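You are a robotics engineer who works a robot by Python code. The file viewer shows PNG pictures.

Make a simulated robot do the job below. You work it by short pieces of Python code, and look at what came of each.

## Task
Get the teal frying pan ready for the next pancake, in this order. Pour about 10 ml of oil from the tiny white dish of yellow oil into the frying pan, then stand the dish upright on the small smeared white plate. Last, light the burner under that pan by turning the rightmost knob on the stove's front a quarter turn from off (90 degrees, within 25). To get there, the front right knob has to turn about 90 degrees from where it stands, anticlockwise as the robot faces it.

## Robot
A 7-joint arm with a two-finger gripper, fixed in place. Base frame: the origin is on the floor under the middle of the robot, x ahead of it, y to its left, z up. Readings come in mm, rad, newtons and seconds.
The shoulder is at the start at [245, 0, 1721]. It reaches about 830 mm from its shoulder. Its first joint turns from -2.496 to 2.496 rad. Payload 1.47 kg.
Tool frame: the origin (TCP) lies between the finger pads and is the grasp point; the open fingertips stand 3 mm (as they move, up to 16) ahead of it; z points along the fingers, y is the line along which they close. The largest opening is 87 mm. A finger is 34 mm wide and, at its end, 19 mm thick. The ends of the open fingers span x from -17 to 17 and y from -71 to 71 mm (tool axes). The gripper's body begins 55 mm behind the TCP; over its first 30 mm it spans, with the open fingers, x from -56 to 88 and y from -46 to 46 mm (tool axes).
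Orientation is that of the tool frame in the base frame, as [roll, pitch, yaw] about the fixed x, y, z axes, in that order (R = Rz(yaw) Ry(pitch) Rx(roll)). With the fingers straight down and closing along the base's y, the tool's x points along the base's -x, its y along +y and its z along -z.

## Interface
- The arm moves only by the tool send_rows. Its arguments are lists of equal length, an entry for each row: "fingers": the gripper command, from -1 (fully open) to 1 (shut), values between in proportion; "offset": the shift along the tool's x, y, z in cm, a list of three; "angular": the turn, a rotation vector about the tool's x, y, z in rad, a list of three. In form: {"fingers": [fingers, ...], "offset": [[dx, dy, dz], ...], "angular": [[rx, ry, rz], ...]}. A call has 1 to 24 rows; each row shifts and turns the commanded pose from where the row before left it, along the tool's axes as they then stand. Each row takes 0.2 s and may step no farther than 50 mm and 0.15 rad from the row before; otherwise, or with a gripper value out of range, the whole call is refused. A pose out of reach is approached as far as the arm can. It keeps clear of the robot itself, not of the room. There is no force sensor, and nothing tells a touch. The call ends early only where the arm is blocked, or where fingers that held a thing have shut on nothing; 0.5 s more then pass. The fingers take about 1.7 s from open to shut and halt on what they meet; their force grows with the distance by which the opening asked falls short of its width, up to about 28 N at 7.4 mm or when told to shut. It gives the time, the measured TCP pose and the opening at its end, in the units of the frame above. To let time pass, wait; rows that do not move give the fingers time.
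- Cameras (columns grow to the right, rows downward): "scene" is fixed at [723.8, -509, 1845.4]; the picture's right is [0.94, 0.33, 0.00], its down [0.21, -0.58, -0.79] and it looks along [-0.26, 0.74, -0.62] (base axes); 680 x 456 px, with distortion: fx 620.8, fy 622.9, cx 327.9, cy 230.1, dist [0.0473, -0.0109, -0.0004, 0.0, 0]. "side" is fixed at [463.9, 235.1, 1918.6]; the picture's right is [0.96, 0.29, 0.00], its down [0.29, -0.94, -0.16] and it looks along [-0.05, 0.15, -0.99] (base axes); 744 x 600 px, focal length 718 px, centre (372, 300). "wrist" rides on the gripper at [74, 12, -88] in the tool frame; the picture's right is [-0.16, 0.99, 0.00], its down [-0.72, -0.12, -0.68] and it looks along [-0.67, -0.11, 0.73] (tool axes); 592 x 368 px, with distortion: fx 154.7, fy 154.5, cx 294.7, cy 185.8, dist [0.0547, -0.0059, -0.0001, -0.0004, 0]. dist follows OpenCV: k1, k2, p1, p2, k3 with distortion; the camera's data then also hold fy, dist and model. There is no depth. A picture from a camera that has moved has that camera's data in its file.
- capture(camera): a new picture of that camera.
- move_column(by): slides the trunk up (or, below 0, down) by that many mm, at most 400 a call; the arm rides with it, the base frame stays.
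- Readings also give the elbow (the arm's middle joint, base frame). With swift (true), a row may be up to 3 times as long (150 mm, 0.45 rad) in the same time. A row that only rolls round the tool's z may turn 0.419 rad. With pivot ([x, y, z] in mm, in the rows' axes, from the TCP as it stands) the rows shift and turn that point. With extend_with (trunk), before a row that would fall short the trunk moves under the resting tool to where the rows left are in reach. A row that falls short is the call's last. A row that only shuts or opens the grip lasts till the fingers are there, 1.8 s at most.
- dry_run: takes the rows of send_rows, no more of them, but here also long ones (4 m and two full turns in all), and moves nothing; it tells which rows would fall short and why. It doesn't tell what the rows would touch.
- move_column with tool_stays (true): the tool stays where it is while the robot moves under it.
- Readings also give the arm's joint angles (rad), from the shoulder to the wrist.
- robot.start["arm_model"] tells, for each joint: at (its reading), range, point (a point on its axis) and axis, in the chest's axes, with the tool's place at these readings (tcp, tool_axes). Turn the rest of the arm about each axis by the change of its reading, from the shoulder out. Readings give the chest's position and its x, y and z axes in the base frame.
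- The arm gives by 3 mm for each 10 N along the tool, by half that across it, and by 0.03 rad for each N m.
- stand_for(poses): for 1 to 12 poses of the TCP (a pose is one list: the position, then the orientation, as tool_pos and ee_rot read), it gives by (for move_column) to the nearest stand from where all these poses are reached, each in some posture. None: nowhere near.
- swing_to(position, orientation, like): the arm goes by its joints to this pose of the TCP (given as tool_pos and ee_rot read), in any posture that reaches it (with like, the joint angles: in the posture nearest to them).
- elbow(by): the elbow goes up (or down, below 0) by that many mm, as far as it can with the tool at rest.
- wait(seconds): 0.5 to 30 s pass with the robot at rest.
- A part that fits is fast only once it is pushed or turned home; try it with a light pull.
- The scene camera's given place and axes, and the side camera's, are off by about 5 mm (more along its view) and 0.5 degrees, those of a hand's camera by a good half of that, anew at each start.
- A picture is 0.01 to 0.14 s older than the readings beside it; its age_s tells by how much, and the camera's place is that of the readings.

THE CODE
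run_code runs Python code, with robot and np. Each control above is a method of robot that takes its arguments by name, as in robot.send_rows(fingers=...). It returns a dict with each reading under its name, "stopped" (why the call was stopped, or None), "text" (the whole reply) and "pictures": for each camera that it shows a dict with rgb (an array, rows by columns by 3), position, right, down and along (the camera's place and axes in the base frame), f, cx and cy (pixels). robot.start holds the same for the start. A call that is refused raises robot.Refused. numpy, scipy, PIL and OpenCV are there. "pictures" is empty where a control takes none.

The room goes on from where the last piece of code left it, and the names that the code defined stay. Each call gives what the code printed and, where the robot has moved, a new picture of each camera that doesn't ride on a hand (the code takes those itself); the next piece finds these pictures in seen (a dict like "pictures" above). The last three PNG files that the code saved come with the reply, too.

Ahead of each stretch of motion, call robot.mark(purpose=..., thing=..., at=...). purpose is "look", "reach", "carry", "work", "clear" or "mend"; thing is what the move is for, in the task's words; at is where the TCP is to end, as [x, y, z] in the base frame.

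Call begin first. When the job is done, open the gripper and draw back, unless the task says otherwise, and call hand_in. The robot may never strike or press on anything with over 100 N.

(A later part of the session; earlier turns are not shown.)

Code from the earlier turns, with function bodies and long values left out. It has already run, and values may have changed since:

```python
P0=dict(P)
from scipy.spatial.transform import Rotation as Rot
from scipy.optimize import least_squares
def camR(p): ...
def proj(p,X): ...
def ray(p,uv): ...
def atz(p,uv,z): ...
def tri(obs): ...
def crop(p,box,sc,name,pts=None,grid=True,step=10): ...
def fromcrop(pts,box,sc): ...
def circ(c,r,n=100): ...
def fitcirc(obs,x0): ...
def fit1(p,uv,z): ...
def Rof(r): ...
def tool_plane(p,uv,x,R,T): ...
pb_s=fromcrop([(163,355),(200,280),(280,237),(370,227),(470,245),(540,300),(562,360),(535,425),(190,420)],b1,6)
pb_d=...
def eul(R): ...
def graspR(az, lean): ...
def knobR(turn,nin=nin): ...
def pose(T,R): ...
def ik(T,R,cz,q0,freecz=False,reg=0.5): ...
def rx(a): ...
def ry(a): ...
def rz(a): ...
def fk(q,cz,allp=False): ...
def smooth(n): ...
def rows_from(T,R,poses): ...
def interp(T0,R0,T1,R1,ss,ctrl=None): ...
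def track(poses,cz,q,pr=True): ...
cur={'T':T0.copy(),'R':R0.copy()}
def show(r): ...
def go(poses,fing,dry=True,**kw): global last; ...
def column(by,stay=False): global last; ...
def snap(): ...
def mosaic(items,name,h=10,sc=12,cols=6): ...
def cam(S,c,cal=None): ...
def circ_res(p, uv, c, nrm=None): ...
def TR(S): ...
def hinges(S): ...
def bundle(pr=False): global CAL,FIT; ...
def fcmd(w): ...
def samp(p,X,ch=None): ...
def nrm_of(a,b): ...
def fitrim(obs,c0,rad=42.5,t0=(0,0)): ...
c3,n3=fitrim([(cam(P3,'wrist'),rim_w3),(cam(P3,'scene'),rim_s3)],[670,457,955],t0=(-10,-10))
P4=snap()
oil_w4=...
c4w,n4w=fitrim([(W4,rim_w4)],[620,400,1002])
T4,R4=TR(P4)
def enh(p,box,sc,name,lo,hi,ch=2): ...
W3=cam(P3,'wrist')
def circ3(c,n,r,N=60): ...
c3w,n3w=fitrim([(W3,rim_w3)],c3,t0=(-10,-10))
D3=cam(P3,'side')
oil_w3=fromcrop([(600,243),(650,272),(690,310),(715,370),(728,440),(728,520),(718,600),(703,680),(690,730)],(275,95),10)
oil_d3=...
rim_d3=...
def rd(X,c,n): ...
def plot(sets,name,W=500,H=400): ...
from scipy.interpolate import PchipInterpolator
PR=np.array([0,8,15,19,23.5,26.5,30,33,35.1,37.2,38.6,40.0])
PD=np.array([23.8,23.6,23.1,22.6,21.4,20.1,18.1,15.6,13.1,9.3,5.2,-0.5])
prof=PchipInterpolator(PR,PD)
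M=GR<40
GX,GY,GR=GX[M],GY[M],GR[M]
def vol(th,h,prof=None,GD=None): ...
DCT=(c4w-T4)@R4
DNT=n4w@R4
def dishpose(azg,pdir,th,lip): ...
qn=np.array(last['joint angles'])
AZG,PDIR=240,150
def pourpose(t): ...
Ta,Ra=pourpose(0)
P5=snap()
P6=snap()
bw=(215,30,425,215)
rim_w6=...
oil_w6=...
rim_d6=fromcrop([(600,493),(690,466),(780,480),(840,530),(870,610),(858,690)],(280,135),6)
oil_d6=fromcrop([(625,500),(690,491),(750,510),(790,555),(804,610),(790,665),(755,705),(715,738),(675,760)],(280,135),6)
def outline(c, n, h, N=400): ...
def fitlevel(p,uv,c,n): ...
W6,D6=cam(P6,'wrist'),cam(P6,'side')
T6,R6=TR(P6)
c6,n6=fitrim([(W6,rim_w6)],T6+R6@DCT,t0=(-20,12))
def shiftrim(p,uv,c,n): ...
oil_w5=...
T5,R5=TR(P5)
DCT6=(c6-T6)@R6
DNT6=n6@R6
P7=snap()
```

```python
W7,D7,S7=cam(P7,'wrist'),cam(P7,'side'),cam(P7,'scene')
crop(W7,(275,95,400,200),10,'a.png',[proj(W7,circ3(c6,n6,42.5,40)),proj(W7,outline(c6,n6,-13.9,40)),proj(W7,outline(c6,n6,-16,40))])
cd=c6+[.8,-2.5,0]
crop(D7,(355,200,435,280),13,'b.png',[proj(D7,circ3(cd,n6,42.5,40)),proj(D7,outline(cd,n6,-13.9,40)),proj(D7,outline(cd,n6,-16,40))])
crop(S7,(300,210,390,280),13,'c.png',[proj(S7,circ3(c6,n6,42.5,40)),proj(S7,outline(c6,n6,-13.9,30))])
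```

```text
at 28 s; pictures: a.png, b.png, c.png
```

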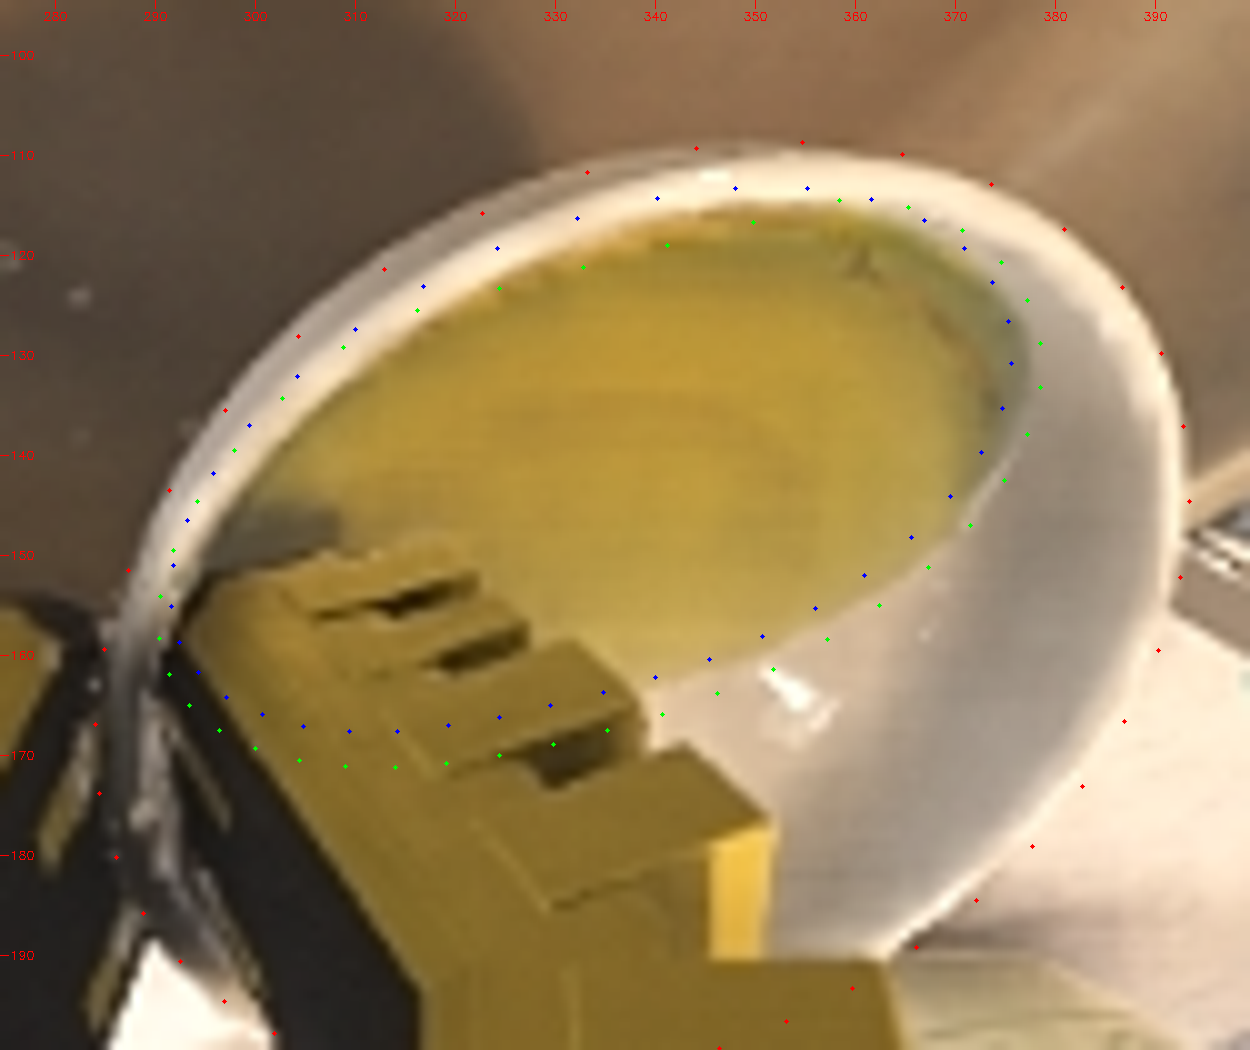

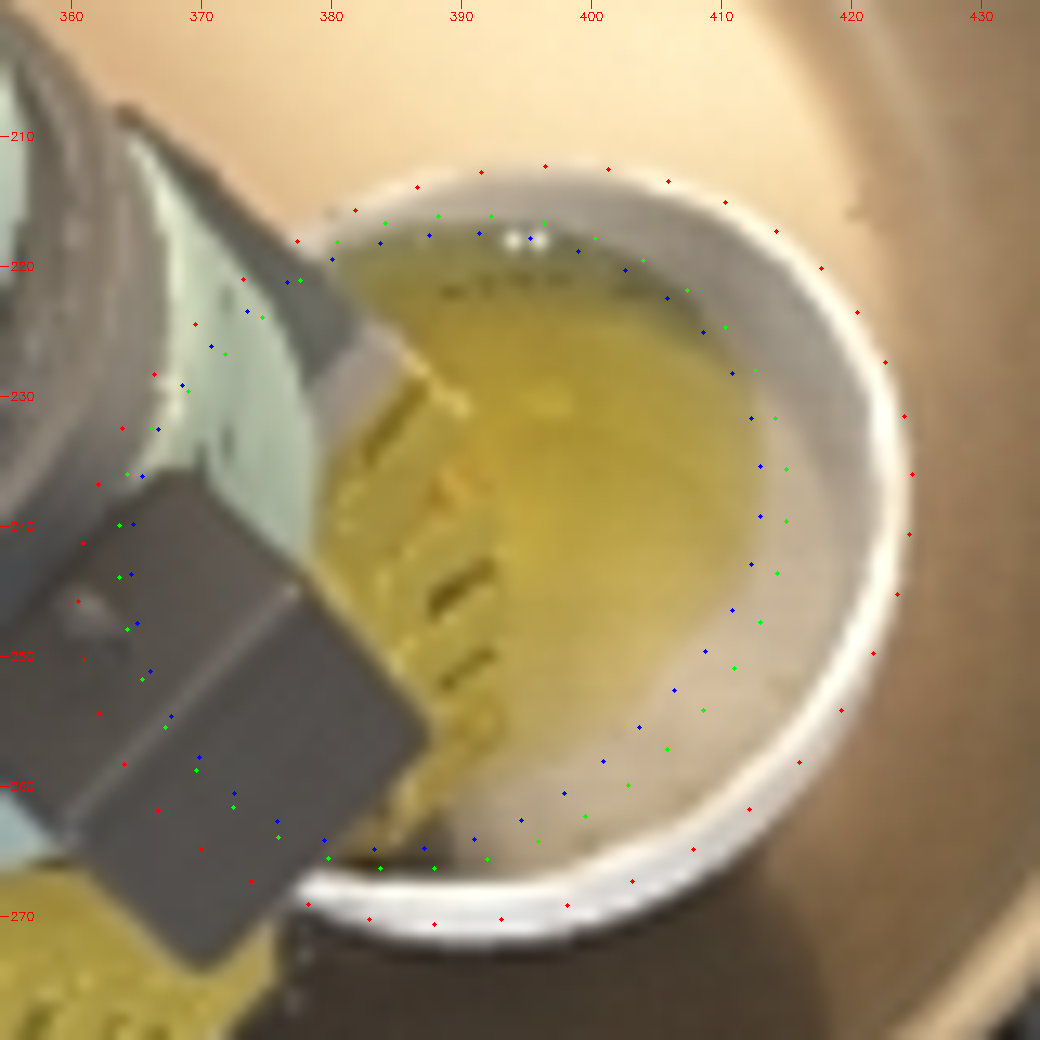

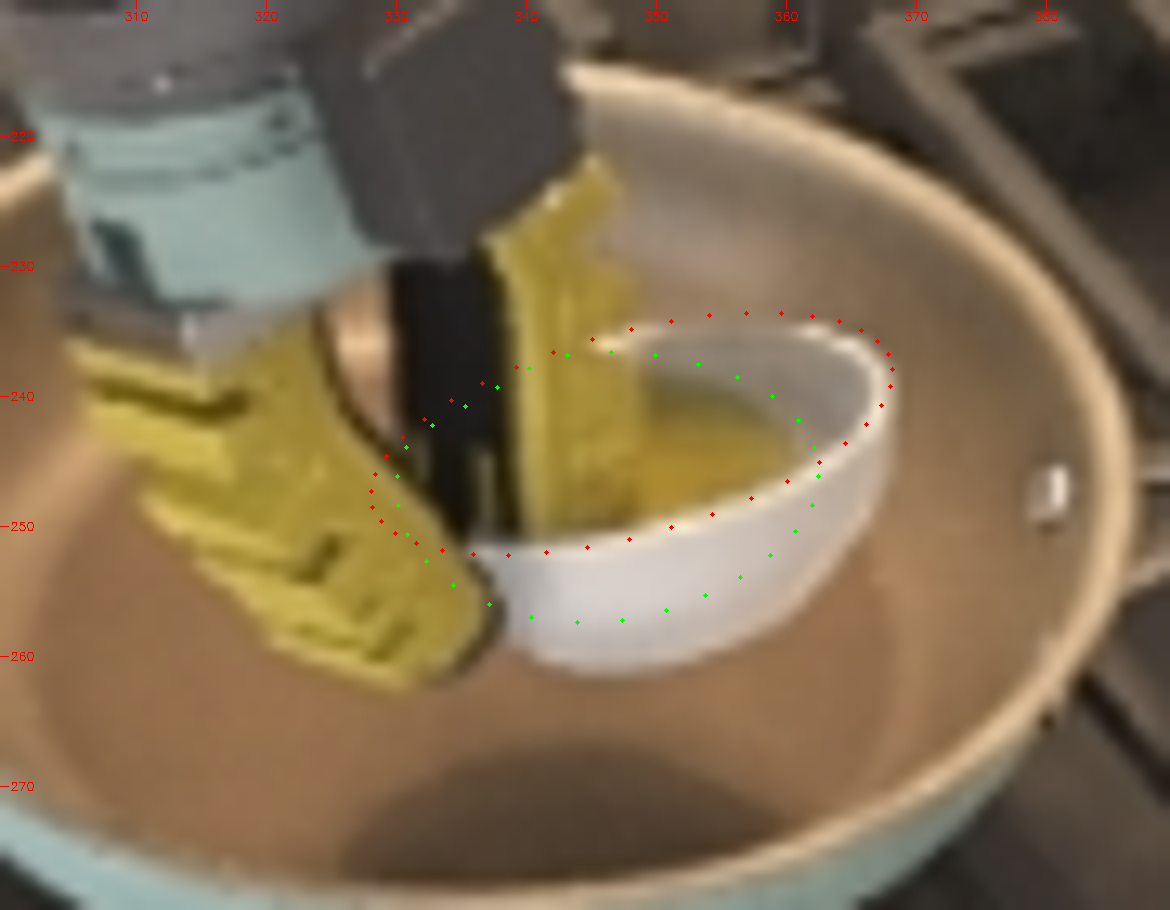

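```python
cr_w7=fromcrop([(145,640),(165,560),(215,470),(300,385),(400,305),(520,245),(640,205),(760,185),(880,187),(990,212),(1080,268),(1140,345),(1168,440),(1172,520),(1150,620),(1110,700),(1050,790),(970,875),(900,935),(135,720),(150,830),(190,930)],(275,95),10)
cr_s7=fromcrop([(600,345),(700,328),(810,330),(860,348),(882,385),(865,430),(800,475),(720,510),(620,540),(540,550),(480,548)],(300,210),13)
cr_d7=fromcrop([(330,230),(420,188),(540,168),(660,183),(760,228),(840,305),(885,410),(893,510),(870,620),(820,715),(740,800),(640,860),(530,890),(420,897),(310,885)],(355,200),13)
def f(x):
    n=nrm_of(*x[3:5])
    return np.r_[circ_res(W7,cr_w7,np.r_[x[:3],x[5]],n)/.6,circ_res(S7,cr_s7,np.r_[x[:3]+x[6:9],x[5]],n)/.3,circ_res(D7,cr_d7,np.r_[x[:3]+x[9:12],x[5]],n)/.3,x[6:12]/1.5]
r=least_squares(f,np.r_[c6,-20,12,41.2,np.zeros(6)]);x=r.x;n7=nrm_of(*x[3:5]);c7=x[:3];print(x.round(1),r.fun.std(),np.degrees(np.arccos(n7[2])),np.degrees(np.arctan2(n7[1],n7[0])))
DCT7=(c7-T6)@R6;DNT7=n7@R6;print(DCT7,DNT7)
cs7,cd7=c7+x[6:9],c7+x[9:12]
oil_w7=fromcrop([(870,212),(940,240),(995,280),(1025,330),(1030,385),(1015,440),(975,505),(930,555),(860,605),(790,645),(720,672),(660,692)],(275,95),10)
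oil_d7=fromcrop([(345,250),(420,224),(500,218),(590,238),(670,280),(725,335),(758,410),(768,490),(755,560),(720,620),(660,680),(590,735),(520,770),(470,785)],(355,200),13)
oil_s7=fromcrop([(650,372),(710,385),(760,408),(795,440)],(300,210),13)
plot([(str(h),[rd(atz(W7,oil_w7,c7[2]+h),c7,n7),rd(atz(D7,oil_d7,cd7[2]+h),cd7,n7),rd(atz(S7,oil_s7,cs7[2]+h),cs7,n7),np.c_[PR,PD+.7]]) for h in [-13,-14,-15,-16,-17,-18]],'a.png')
```

```text
[ 425.6  452.  1027.7  -18.9   10.9   40.9   -1.2   -0.4   -0.4   -0.5   -2.1    0.1] 0.8367988219667796 21.41396039061546 150.62002718000196
[-0.56109686 38.69243963  7.64702372] [-0.0023717   0.12020586 -0.99274615]
at 28 s; pictures: a.png
```

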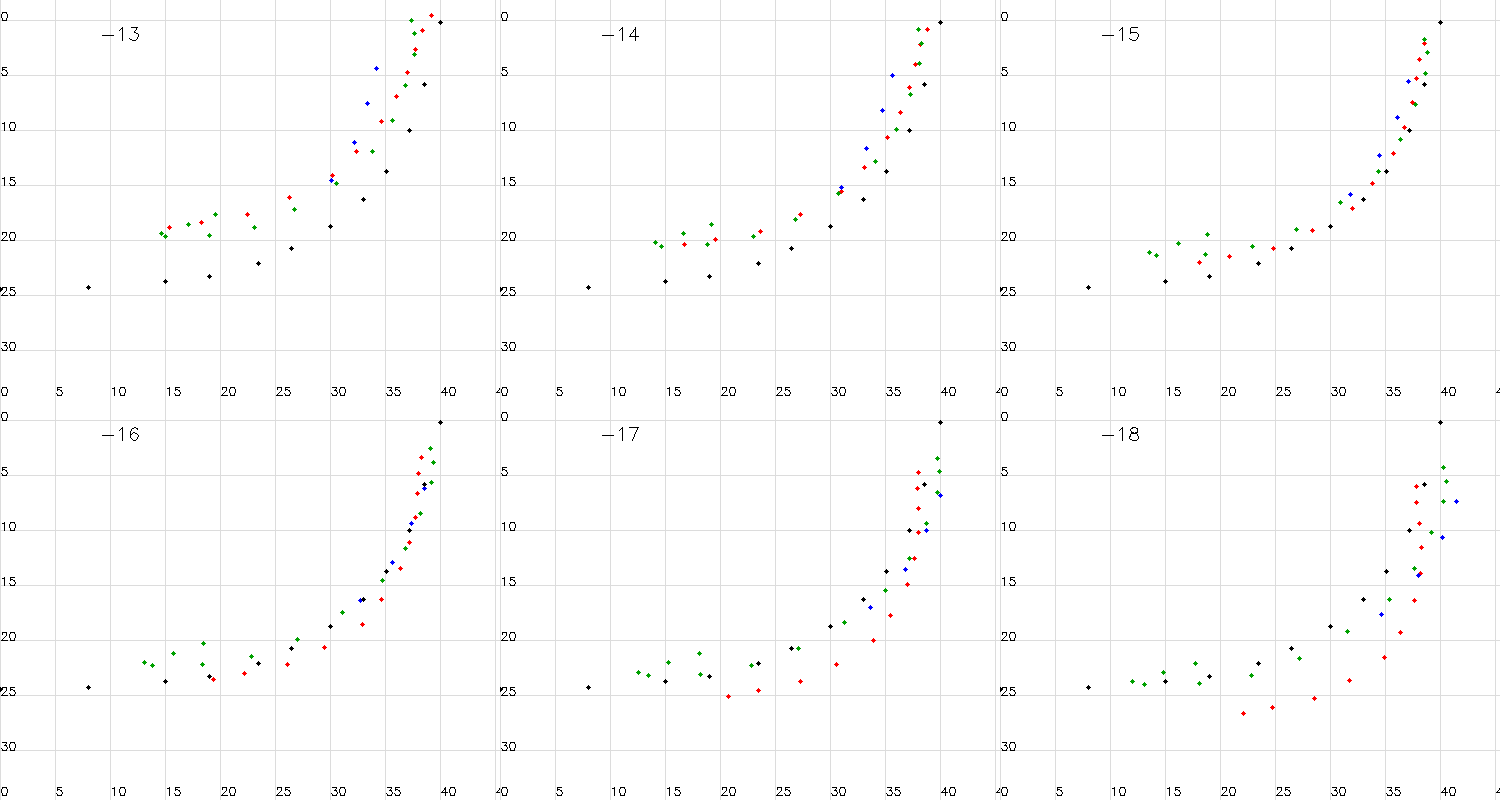

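```python
KR=np.array([0,15,23,29,33,35.1,37.5,39.4,40.01])
def mkprof(x): return PchipInterpolator(KR,np.r_[x[0]+.5,x[:6],1.0,0.2])
def pdist(pf,pts):
    r=np.linspace(0,40,800);C=np.c_[r,pf(r)];d=pts[:,None]-C[None];i=np.argmin((d**2).sum(2),1);i=np.clip(i,1,798)
    tg=C[i+1]-C[i-1];tg/=np.linalg.norm(tg,axis=1,keepdims=True);e=pts-C[i];return e[:,0]*tg[:,1]-e[:,1]*tg[:,0]
W5=cam(P5,'wrist');c5,n5=T5+R5@DCT7,R5@DNT7;th7=np.degrees(np.arccos(n7[2]));th5=np.degrees(np.arccos(n5[2]))
def f(x):
    pf=mkprof(x);h7,h5=x[6:8];V0=vol(0,-x[4],pf)
    return np.r_[pdist(pf,rd(atz(W7,oil_w7,c7[2]+h7),c7,n7))/.5,pdist(pf,rd(atz(D7,oil_d7[:11],cd7[2]+h7),cd7,n7))/.7,pdist(pf,rd(atz(S7,oil_s7,cs7[2]+h7),cs7,n7))/.7,
      pdist(pf,rd(atz(W5,oil_w5[:10],c5[2]+h5),c5,n5))/.5,(vol(th7,h7,pf)-V0)/.3,(vol(th5,h5,pf)-V0)/.3,(x[4]-13.6)/.5]
r=least_squares(f,[22,21,18.5,15.5,13.6,8,-15.3,-13.6],diff_step=1e-3);print(r.x.round(2),r.fun.std(),th5)
prof=mkprof(r.x);V0=vol(0,-r.x[4]);print('V0',V0)
for th in range(20,38,2):
    lip=-40.7*np.sin(np.radians(th))
    print(th,[round(vol(th,lip+e),1) for e in [0,1,2]])
for d in [14,15,16,17,18]: print(d,round(vol(0,-d),1))
```

```text
[ 21.43  20.46  17.9   14.95  13.55   5.74 -14.66 -13.52] 0.6732026634905871 2.3334416499933757
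V0 21.09983487712984
20 [np.float64(22.9), np.float64(26.3), np.float64(29.9)]
22 [np.float64(19.3), np.float64(22.5), np.float64(25.8)]
24 [np.float64(16.3), np.float64(19.2), np.float64(22.2)]
26 [np.float64(13.8), np.float64(16.4), np.float64(19.2)]
28 [np.float64(11.6), np.float64(14.0), np.float64(16.5)]
30 [np.float64(9.8), np.float64(11.9), np.float64(14.2)]
32 [np.float64(8.2), np.float64(10.1), np.float64(12.3)]
34 [np.float64(6.9), np.float64(8.6), np.float64(10.5)]
36 [np.float64(5.8), np.float64(7.3), np.float64(9.1)]
14 19.4
15 15.8
16 12.5
17 9.5
18 6.7
at 28 s; pictures: none, as the robot has not moved
```

```python
go([pourpose(24+5.5*u) for u in smooth(6)],1.0)
P8=snap()
crop(P8['wrist'],(215,20,425,205),6,'a.png')
crop(P8['side'],(310,170,440,290),9,'b.png')
```

```text
None | time_s: 29.7 | tool_pos: [401.8, 418.8, 1027.6] | ee_rot: [3.018, 0.473, 2.617] | width: 0.0 | joint angles: [-0.838, 0.328, -0.459, 0.166, -0.976, -0.632, 1.89] | elbow: [280.2, 281.8, 1212.4] | joints allow a turn about the tool's z of: [1.222, -5.236] | trunk travel left (down, up): [-742.0, 498.0] | chest position: [0.7, 0.7, 1367.3] | chest axes: [[1.0, 0.0, -0.0002], [0.0, 1.0, 0.0], [0.0002, 0.0, 1.0]]
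err [-1.9  0.1 -0.3] [ 0.02  0.19 -0.09]
at 32 s; pictures: scene, side, a.png, b.png
```

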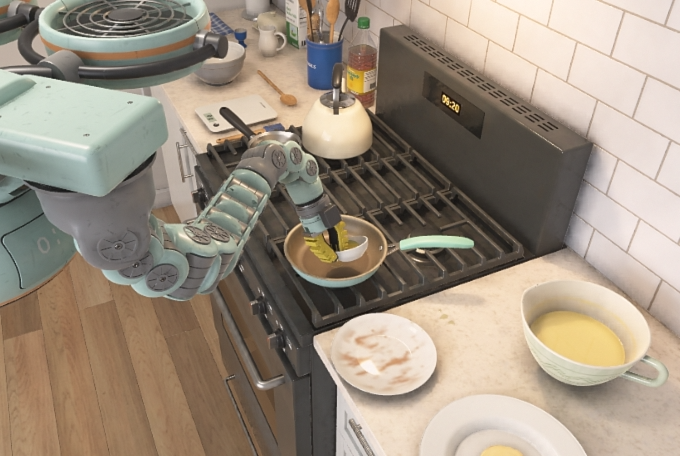

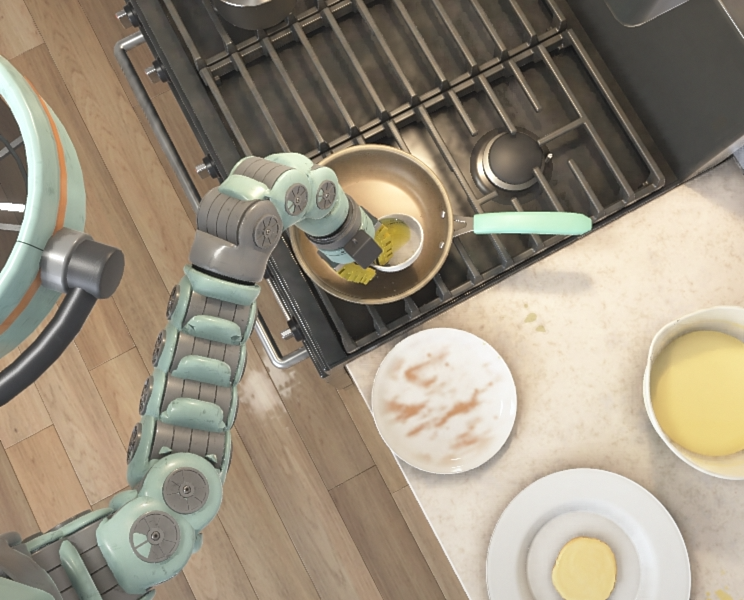

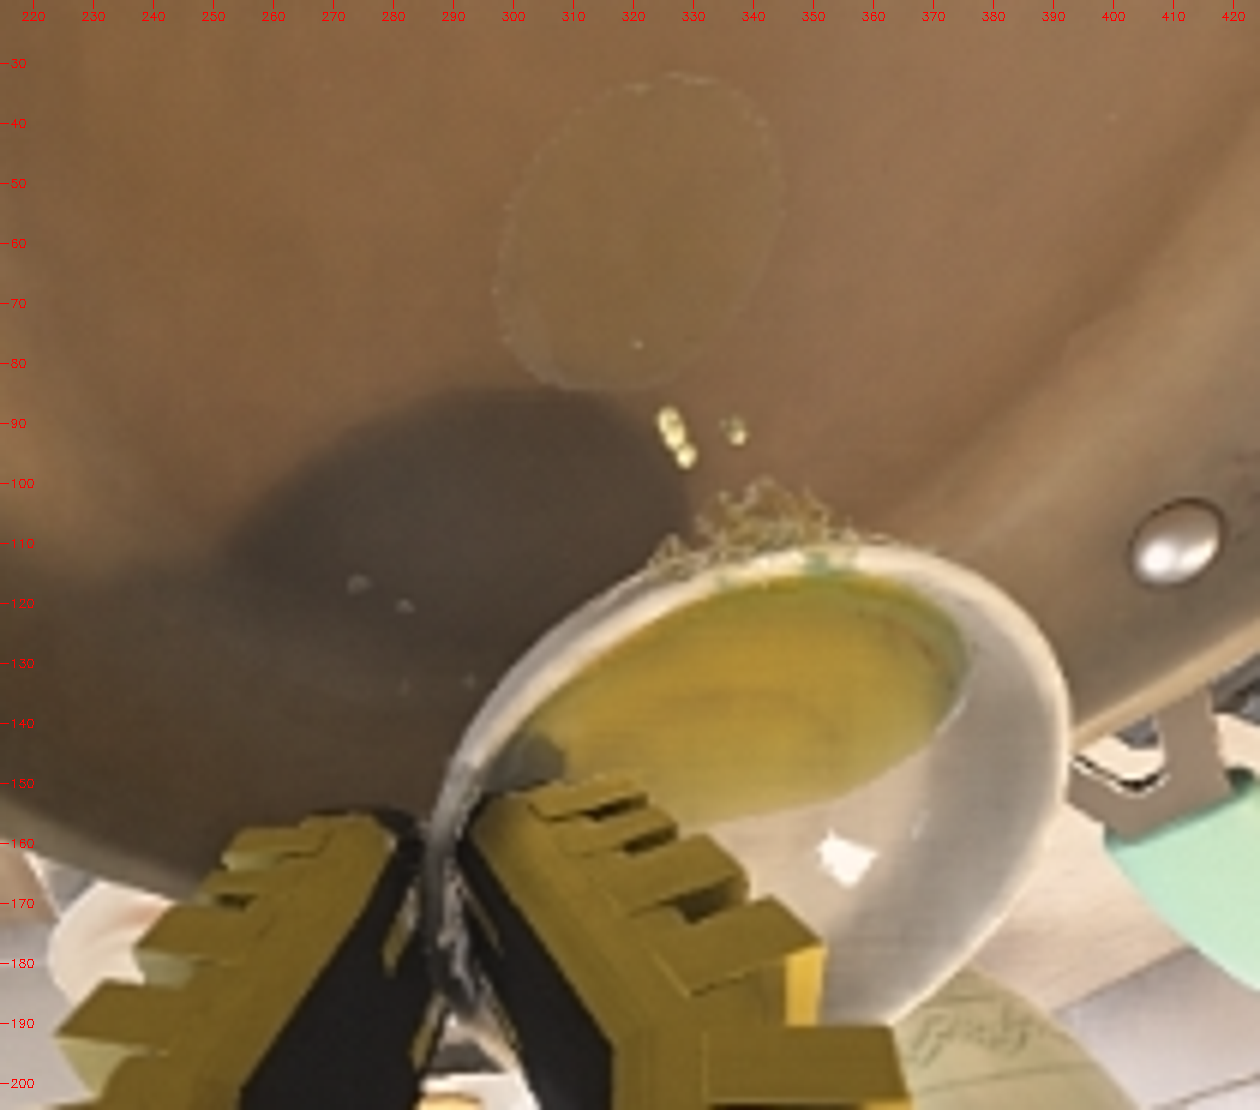

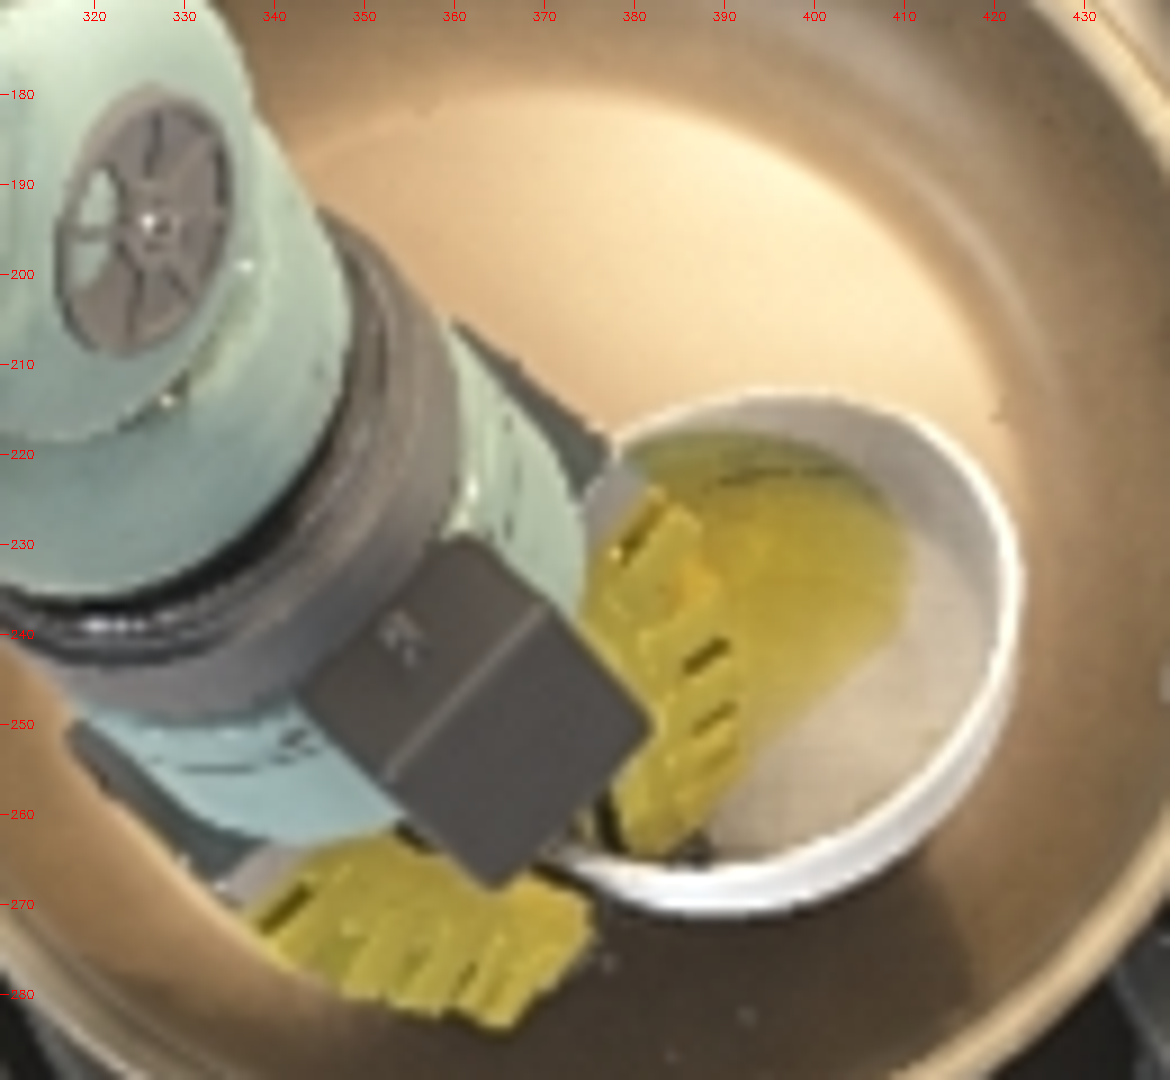

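```python
P9=snap()
crop(P9['wrist'],(215,20,425,205),6,'a.png')
crop(P9['side'],(310,170,440,290),9,'b.png')
crop(P9['scene'],(300,210,390,280),13,'c.png')
```

```text
at 33 s; pictures: a.png, b.png, c.png
```

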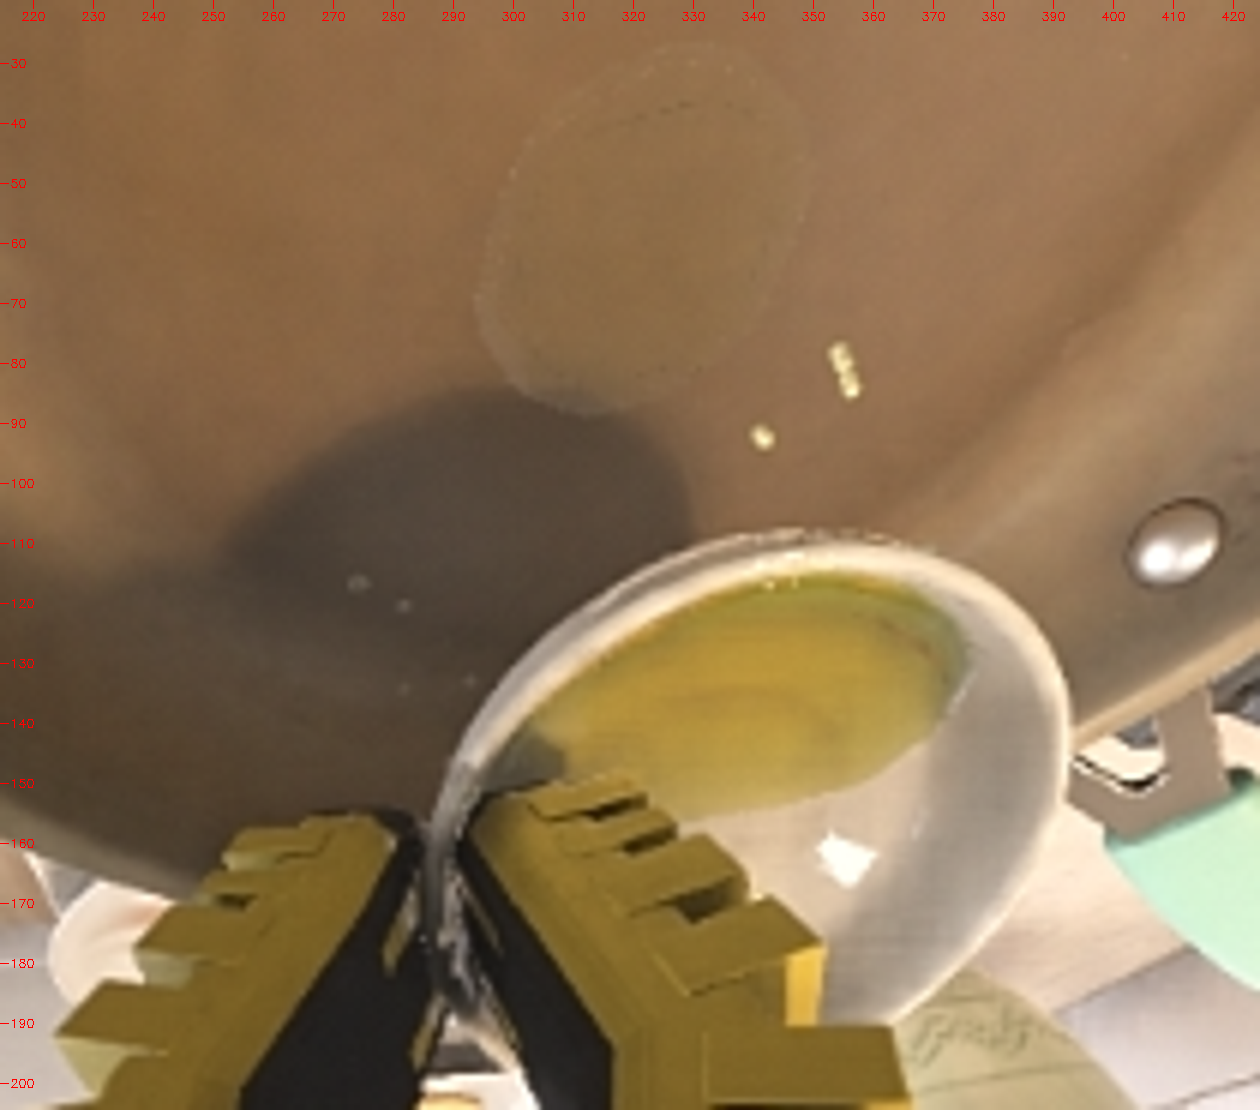

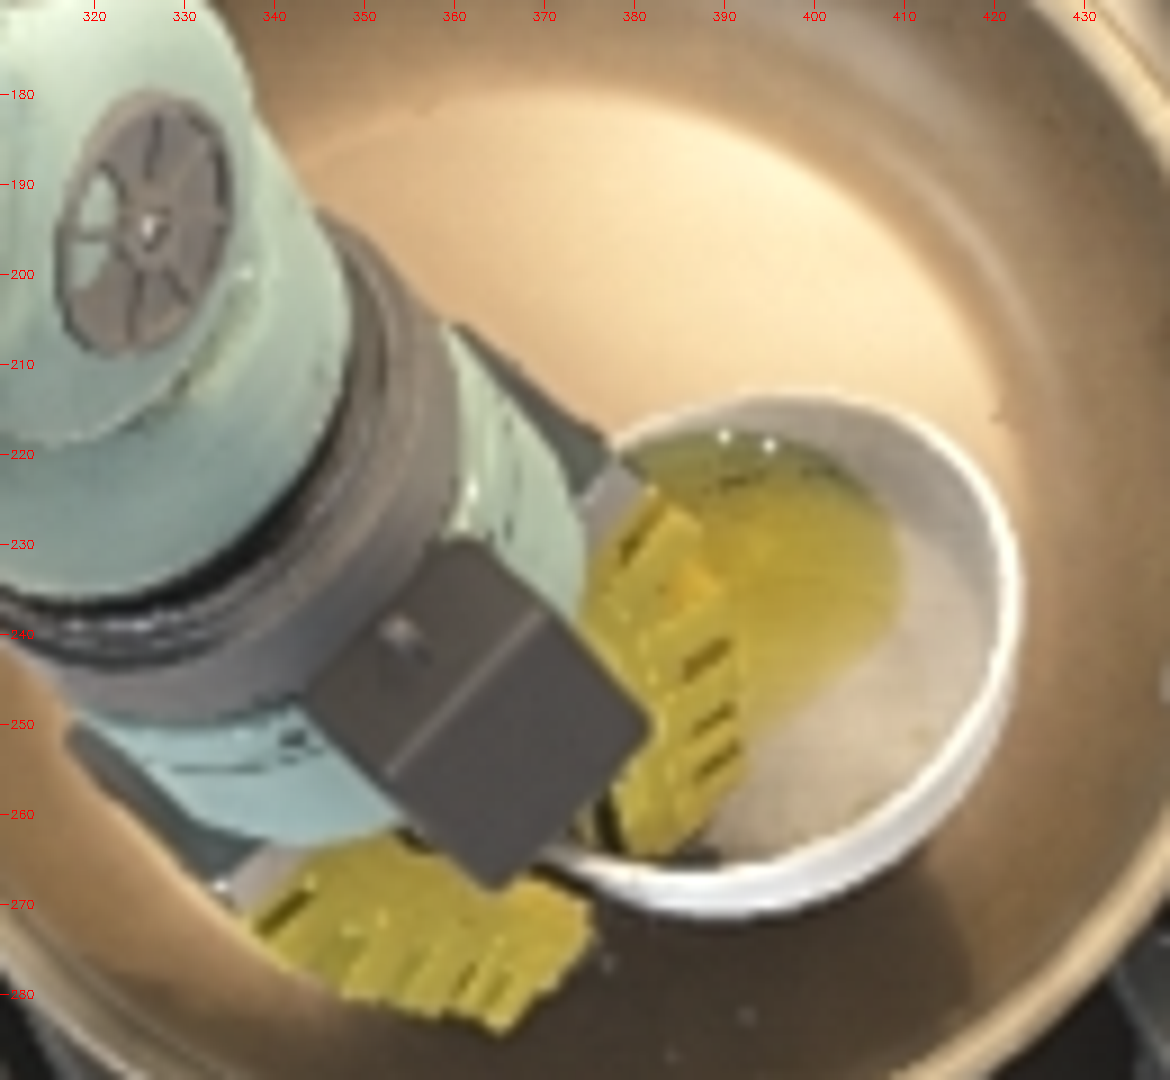

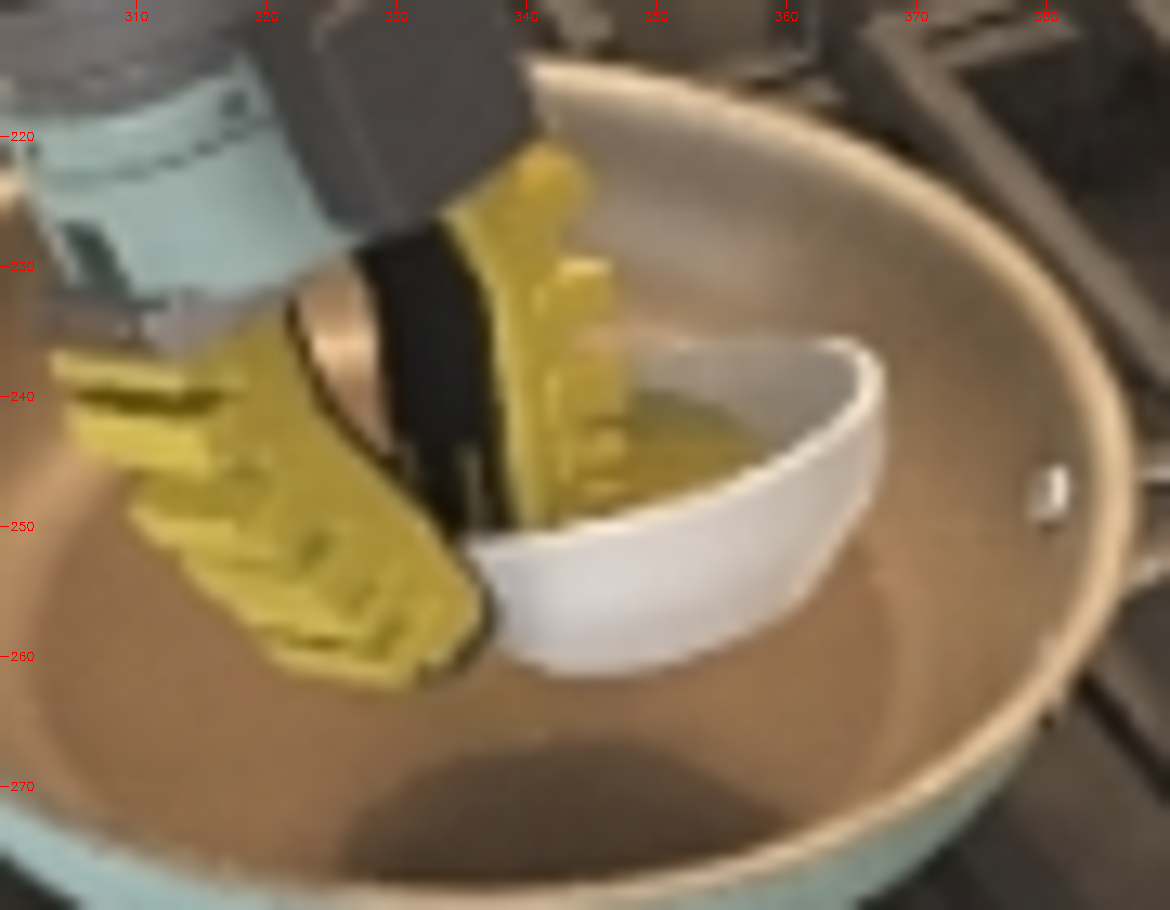

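```python
def level(S,uvw,uvd=None,pf=None):
    pf=pf or prof;T,R=TR(S);c,n=T+R@DCT7,R@DNT7;th=np.degrees(np.arccos(n[2]));W=cam(S,'wrist')
    r=least_squares(lambda h:pdist(pf,rd(atz(W,uvw,c[2]+h[0]),c,n)),[-16.],diff_step=1e-3);h=r.x[0]
    print('tilt %.1f h %.2f res %.2f V %.1f overlip %.2f'%(th,h,r.fun.std(),vol(th,h,pf),h+40.7*np.sin(np.radians(th))),end=' | ')
    if uvd is not None:
        D=cam(S,'side');cd=c+cd7-c7
        r=least_squares(lambda h:pdist(pf,rd(atz(D,uvd,cd[2]+h[0]),cd,n)),[-16.],diff_step=1e-3)
        print('side h %.2f res %.2f V %.1f'%(r.x[0],r.fun.std(),vol(th,r.x[0],pf)),end='')
    print();return rd(atz(W,uvw,c[2]+h),c,n)
oil_w8=fromcrop([(905,592),(945,615),(966,650),(968,685),(950,720),(915,752),(870,780),(820,800),(760,814),(700,823)],(215,20),6)
oil_w9=fromcrop([(905,592),(945,615),(965,648),(966,683),(948,718),(912,750),(870,776),(820,795),(760,809),(690,818)],(215,20),6)
oil_d9=fromcrop([(660,438),(730,427),(800,440),(855,472),(892,520),(906,575),(895,625),(860,665),(810,705),(765,740)],(310,170),9)
prof_old=PchipInterpolator(np.r_[PR[:-1],40.01],PD+.7)
for pf in [prof_old,prof]:
    print('V0',vol(0,-13.6,pf))
    A=[level(P5,oil_w5[:10],None,pf),level(P7,oil_w7,oil_d7[:11],pf),level(P8,oil_w8,None,pf),level(P9,oil_w9,oil_d9,pf)]
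rr=np.linspace(0,40,40)
plot([('',A+[np.c_[rr,prof(rr)]])],'b.png')
pz=fitcirc([(cam(P0,'scene'),pb_s),(cam(P0,'side'),pb_d)],[400,470,950,70]);print(pz);PZ=pz[0][2]
pud8=fromcrop([(680,74),(740,90),(775,140),(783,210),(755,290),(700,360),(620,391),(540,380),(495,310),(505,215),(545,140),(610,92)],(215,20),6)
pud9=fromcrop([(690,42),(760,65),(800,120),(808,190),(780,280),(720,365),(600,415),(520,392),(477,310),(495,205),(540,120),(610,68)],(215,20),6)
print(fit1(cam(P8,'wrist'),pud8,PZ),fit1(cam(P9,'wrist'),pud9,PZ))
P10=snap();crop(P10['wrist'],(235,0,405,200),6,'a.png')
```

```text
V0 27.856389379602238
tilt 2.3 h -13.67 res 0.43 V 27.6 overlip -12.01 | 
tilt 21.4 h -15.45 res 0.53 V 24.3 overlip -0.59 | side h -16.36 res 0.67 V 21.3
tilt 26.8 h -17.80 res 1.17 V 18.8 overlip 0.55 | 
tilt 26.8 h -18.18 res 1.27 V 17.8 overlip 0.16 | side h -18.68 res 1.54 V 16.4
V0 20.89541136881213
tilt 2.3 h -13.35 res 0.14 V 21.9 overlip -11.69 | 
tilt 21.4 h -14.58 res 0.23 V 21.2 overlip 0.28 | side h -14.80 res 0.38 V 20.5
tilt 26.8 h -16.87 res 0.58 V 16.6 overlip 1.48 | 
tilt 26.8 h -17.23 res 0.67 V 15.7 overlip 1.11 | side h -16.89 res 0.90 V 16.6
(array([390.1 , 473.3 , 958.5 ,  71.89]), np.float64(0.53))
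(array([392.64, 468.7 ,  17.11]), np.float64(0.44)) (array([393.28, 468.93,  19.57]), np.float64(0.34))
at 33 s; pictures: b.png, a.png
```

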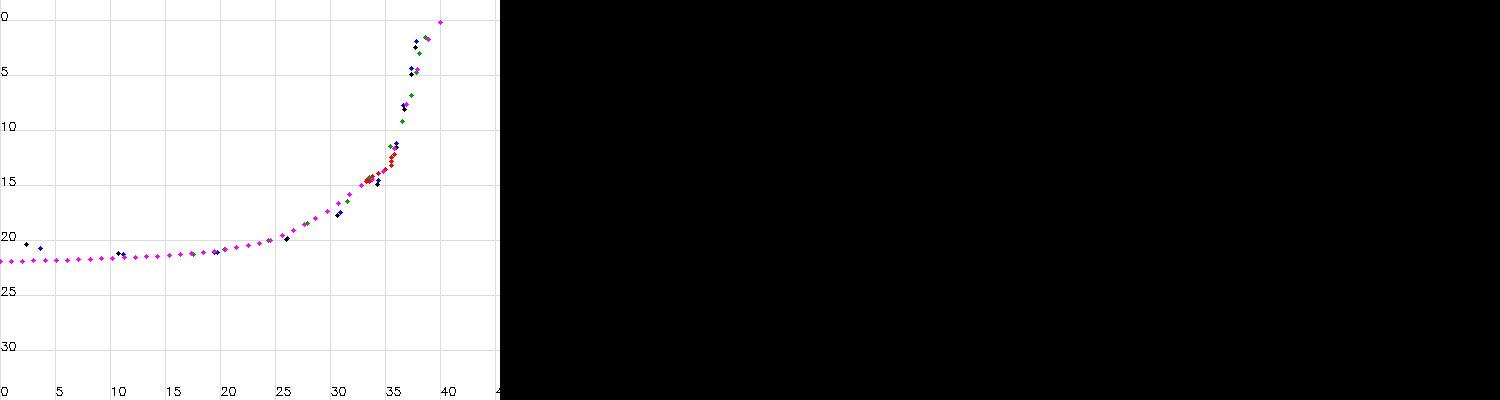

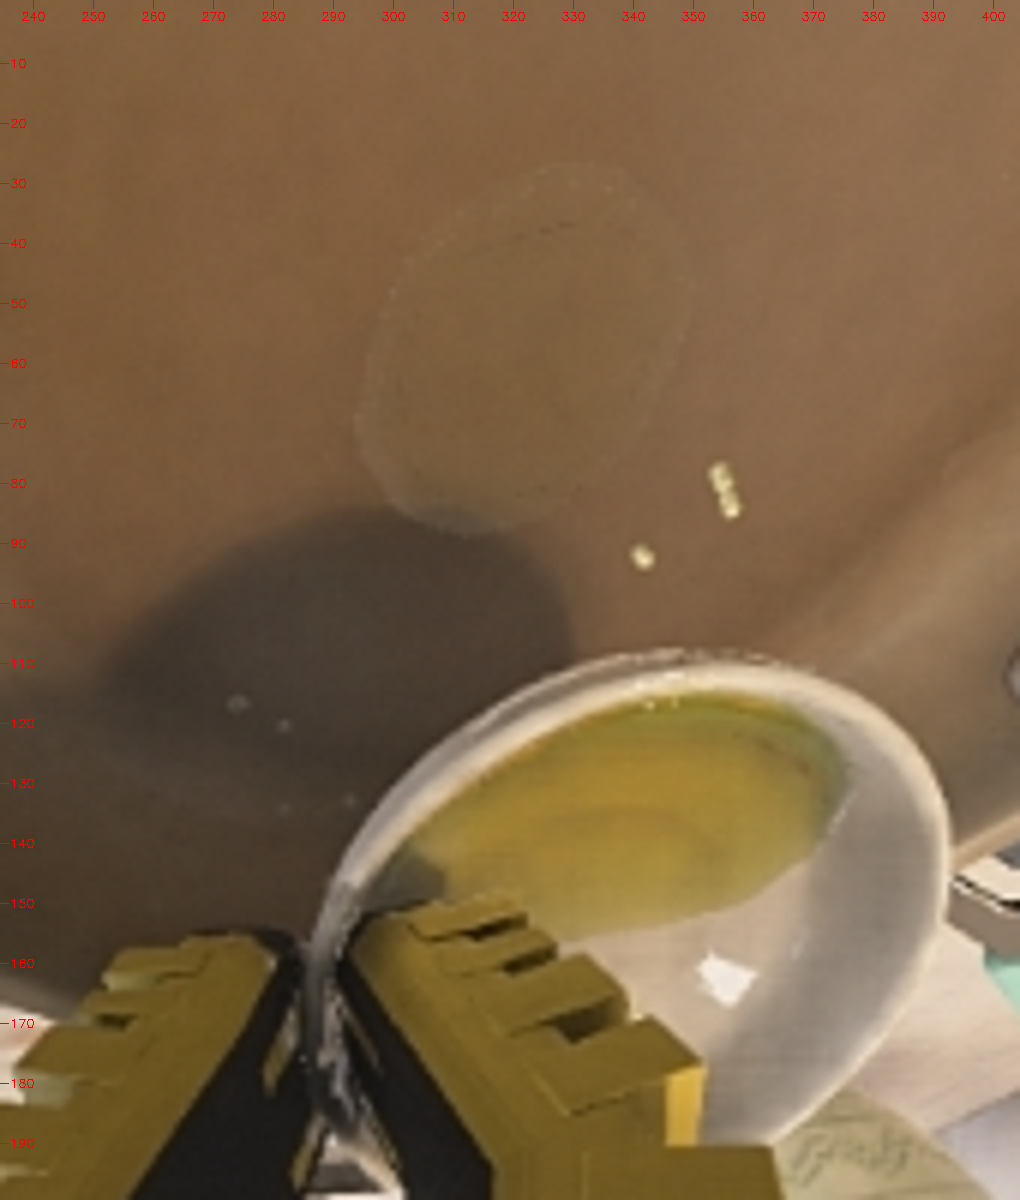

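```python
def mkprof2(x):
    # flat floor of depth D out to rb, then a superelliptic wall up to the crest
    D,rb,p,q=x;r=np.linspace(0,40.01,400);rt=39.7
    u=np.clip((r-rb)/(rt-rb),0,1);d=D*(1-u**p)**(1/q)
    return lambda R: np.interp(R,r,d)
def pdist(pf,pts):
    r=np.linspace(0,39.7,1500);C=np.c_[r,pf(r)];d=pts[:,None]-C[None];i=np.argmin((d**2).sum(2),1);i=np.clip(i,4,1494)
    tg=C[i+4]-C[i-4];tg/=np.linalg.norm(tg,axis=1,keepdims=True);e=pts-C[i];return e[:,0]*tg[:,1]-e[:,1]*tg[:,0]
oil_s9=fromcrop([(640,388),(690,398),(735,418),(765,447)],(300,210),13)
OBS=[(P5,oil_w5[:10],None,None,True),(P4,oil_w4,None,None,True),(P7,oil_w7,oil_d7[:11],oil_s7,True),(P8,oil_w8,None,None,False),(P9,oil_w9,oil_d9,oil_s9,False)]
def joint():
    global prof,JX
    CC=[(cam(S,'wrist'),cam(S,'side'),cam(S,'scene'),TR(S)) for S,*_ in OBS]
    def f(x,ret=False):
        pf=mkprof2(x[:4]);GD=pf(GR);nt=DNT7+np.r_[np.radians(x[4:6]),0];nt/=np.linalg.norm(nt);ct=DCT7+x[6:9];out=[x[4:6]/.8,x[6:9]/.4];info=[];PTS=[]
        d0=x[9];V0=vol(0,-d0,GD=GD);out+=[[(d0-13.6)/.5],pdist(pf,np.array([[35.05,d0]]))/.2]
        for (S,w,d,sc,full),(W,D,Sc,(T,R)),h in zip(OBS,CC,x[10:]):
            c,n=T+R@ct,R@nt;th=np.degrees(np.arccos(n[2]));V=vol(th,h,GD=GD);info.append((th,h,V,V0-V,h+40.7*np.sin(np.radians(th))));pp=[]
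            for p,uv,dc,sg in [(W,w,0,.4),(D,d,cd7-c7,.8),(Sc,sc,cs7-c7,.9)]:
                if uv is not None: cc=c+dc;q=rd(atz(p,uv,cc[2]+h),cc,n);pp.append(q);out.append(pdist(pf,q)/sg)
            PTS.append(np.vstack(pp))
            if full: out.append([(V-V0)/.4])
        if ret: return V0,np.array(info),PTS
        return np.concatenate(out)
    r=least_squares(f,np.r_[21.5,12,2.5,1.5,.1,.1,.1,.1,.1,13.6,[-13.6,-13.6]+[-16.]*(len(OBS)-2)],jac='3-point',diff_step=1e-3,bounds=([15,0,1,.5]+[-99]*(6+len(OBS)),[30,30,8,5]+[99]*(6+len(OBS))))
    JX=r.x;V0,info,PTS=f(r.x,True);prof=mkprof2(r.x[:4]);print(r.x[:10].round(2),r.fun.std().round(2),'V0',V0);print('tilt,h,V,poured,overlip');print(info.round(2))
    rr=np.linspace(0,39.7,40);plot([('',[np.c_[rr,prof(rr)]]+PTS[-6:])],'b.png');return V0
V0=joint()
for th in range(26,38,1):
    lip=-40.7*np.sin(np.radians(th))
    print(th,[round(V0-vol(th,lip+e),1) for e in [1,1.5,2]])
```

```text
[20.76  0.    5.17  1.8   0.26  1.26 -0.97 -0.62 -0.27 13.56] 0.9 V0 20.702968359396653
tilt,h,V,poured,overlip
[[  2.28 -13.54  20.83  -0.13 -11.92]
 [  0.34 -13.4   21.34  -0.64 -13.16]
 [ 21.7  -15.06  20.     0.7   -0.02]
 [ 27.07 -17.27  16.12   4.58   1.26]
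 [ 27.07 -17.58  15.31   5.39   0.94]]
26 [np.float64(3.9), np.float64(2.6), np.float64(1.1)]
27 [np.float64(5.2), np.float64(3.9), np.float64(2.5)]
28 [np.float64(6.3), np.float64(5.0), np.float64(3.7)]
29 [np.float64(7.3), np.float64(6.1), np.float64(4.9)]
30 [np.float64(8.3), np.float64(7.1), np.float64(5.9)]
31 [np.float64(9.2), np.float64(8.1), np.float64(6.9)]
32 [np.float64(10.0), np.float64(8.9), np.float64(7.9)]
33 [np.float64(10.7), np.float64(9.8), np.float64(8.7)]
34 [np.float64(11.5), np.float64(10.5), np.float64(9.5)]
35 [np.float64(12.1), np.float64(11.2), np.float64(10.3)]
36 [np.float64(12.7), np.float64(11.9), np.float64(10.9)]
37 [np.float64(13.3), np.float64(12.5), np.float64(11.6)]
at 33 s; pictures: b.png
```

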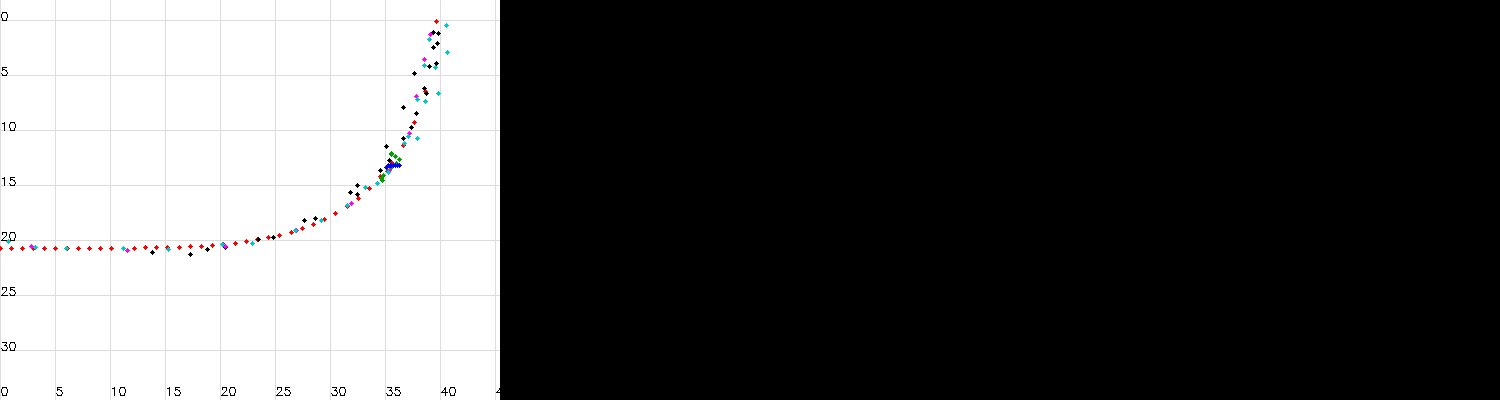

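```python
go([pourpose(29.5+5*u) for u in smooth(6)],1.0)
last=robot.wait(seconds=2.5)
P11=snap()
crop(P11['wrist'],(235,0,405,200),6,'a.png')
```

```text
None | time_s: 34.2 | tool_pos: [401.2, 420.1, 1024.1] | ee_rot: [3.017, 0.563, 2.617] | width: 0.0 | joint angles: [-0.913, 0.356, -0.417, 0.129, -0.937, -0.628, 1.979] | elbow: [278.9, 292.9, 1214.5] | joints allow a turn about the tool's z of: [1.222, -5.236] | trunk travel left (down, up): [-742.0, 498.0] | chest position: [0.7, 0.6, 1367.3] | chest axes: [[1.0, 0.0, -0.0001], [0.0, 1.0, -0.0001], [0.0001, 0.0001, 1.0]]
err [-0.7  0.3 -1.7] [-0.01  0.03 -0.07]
at 38 s; pictures: scene, side, a.png
```

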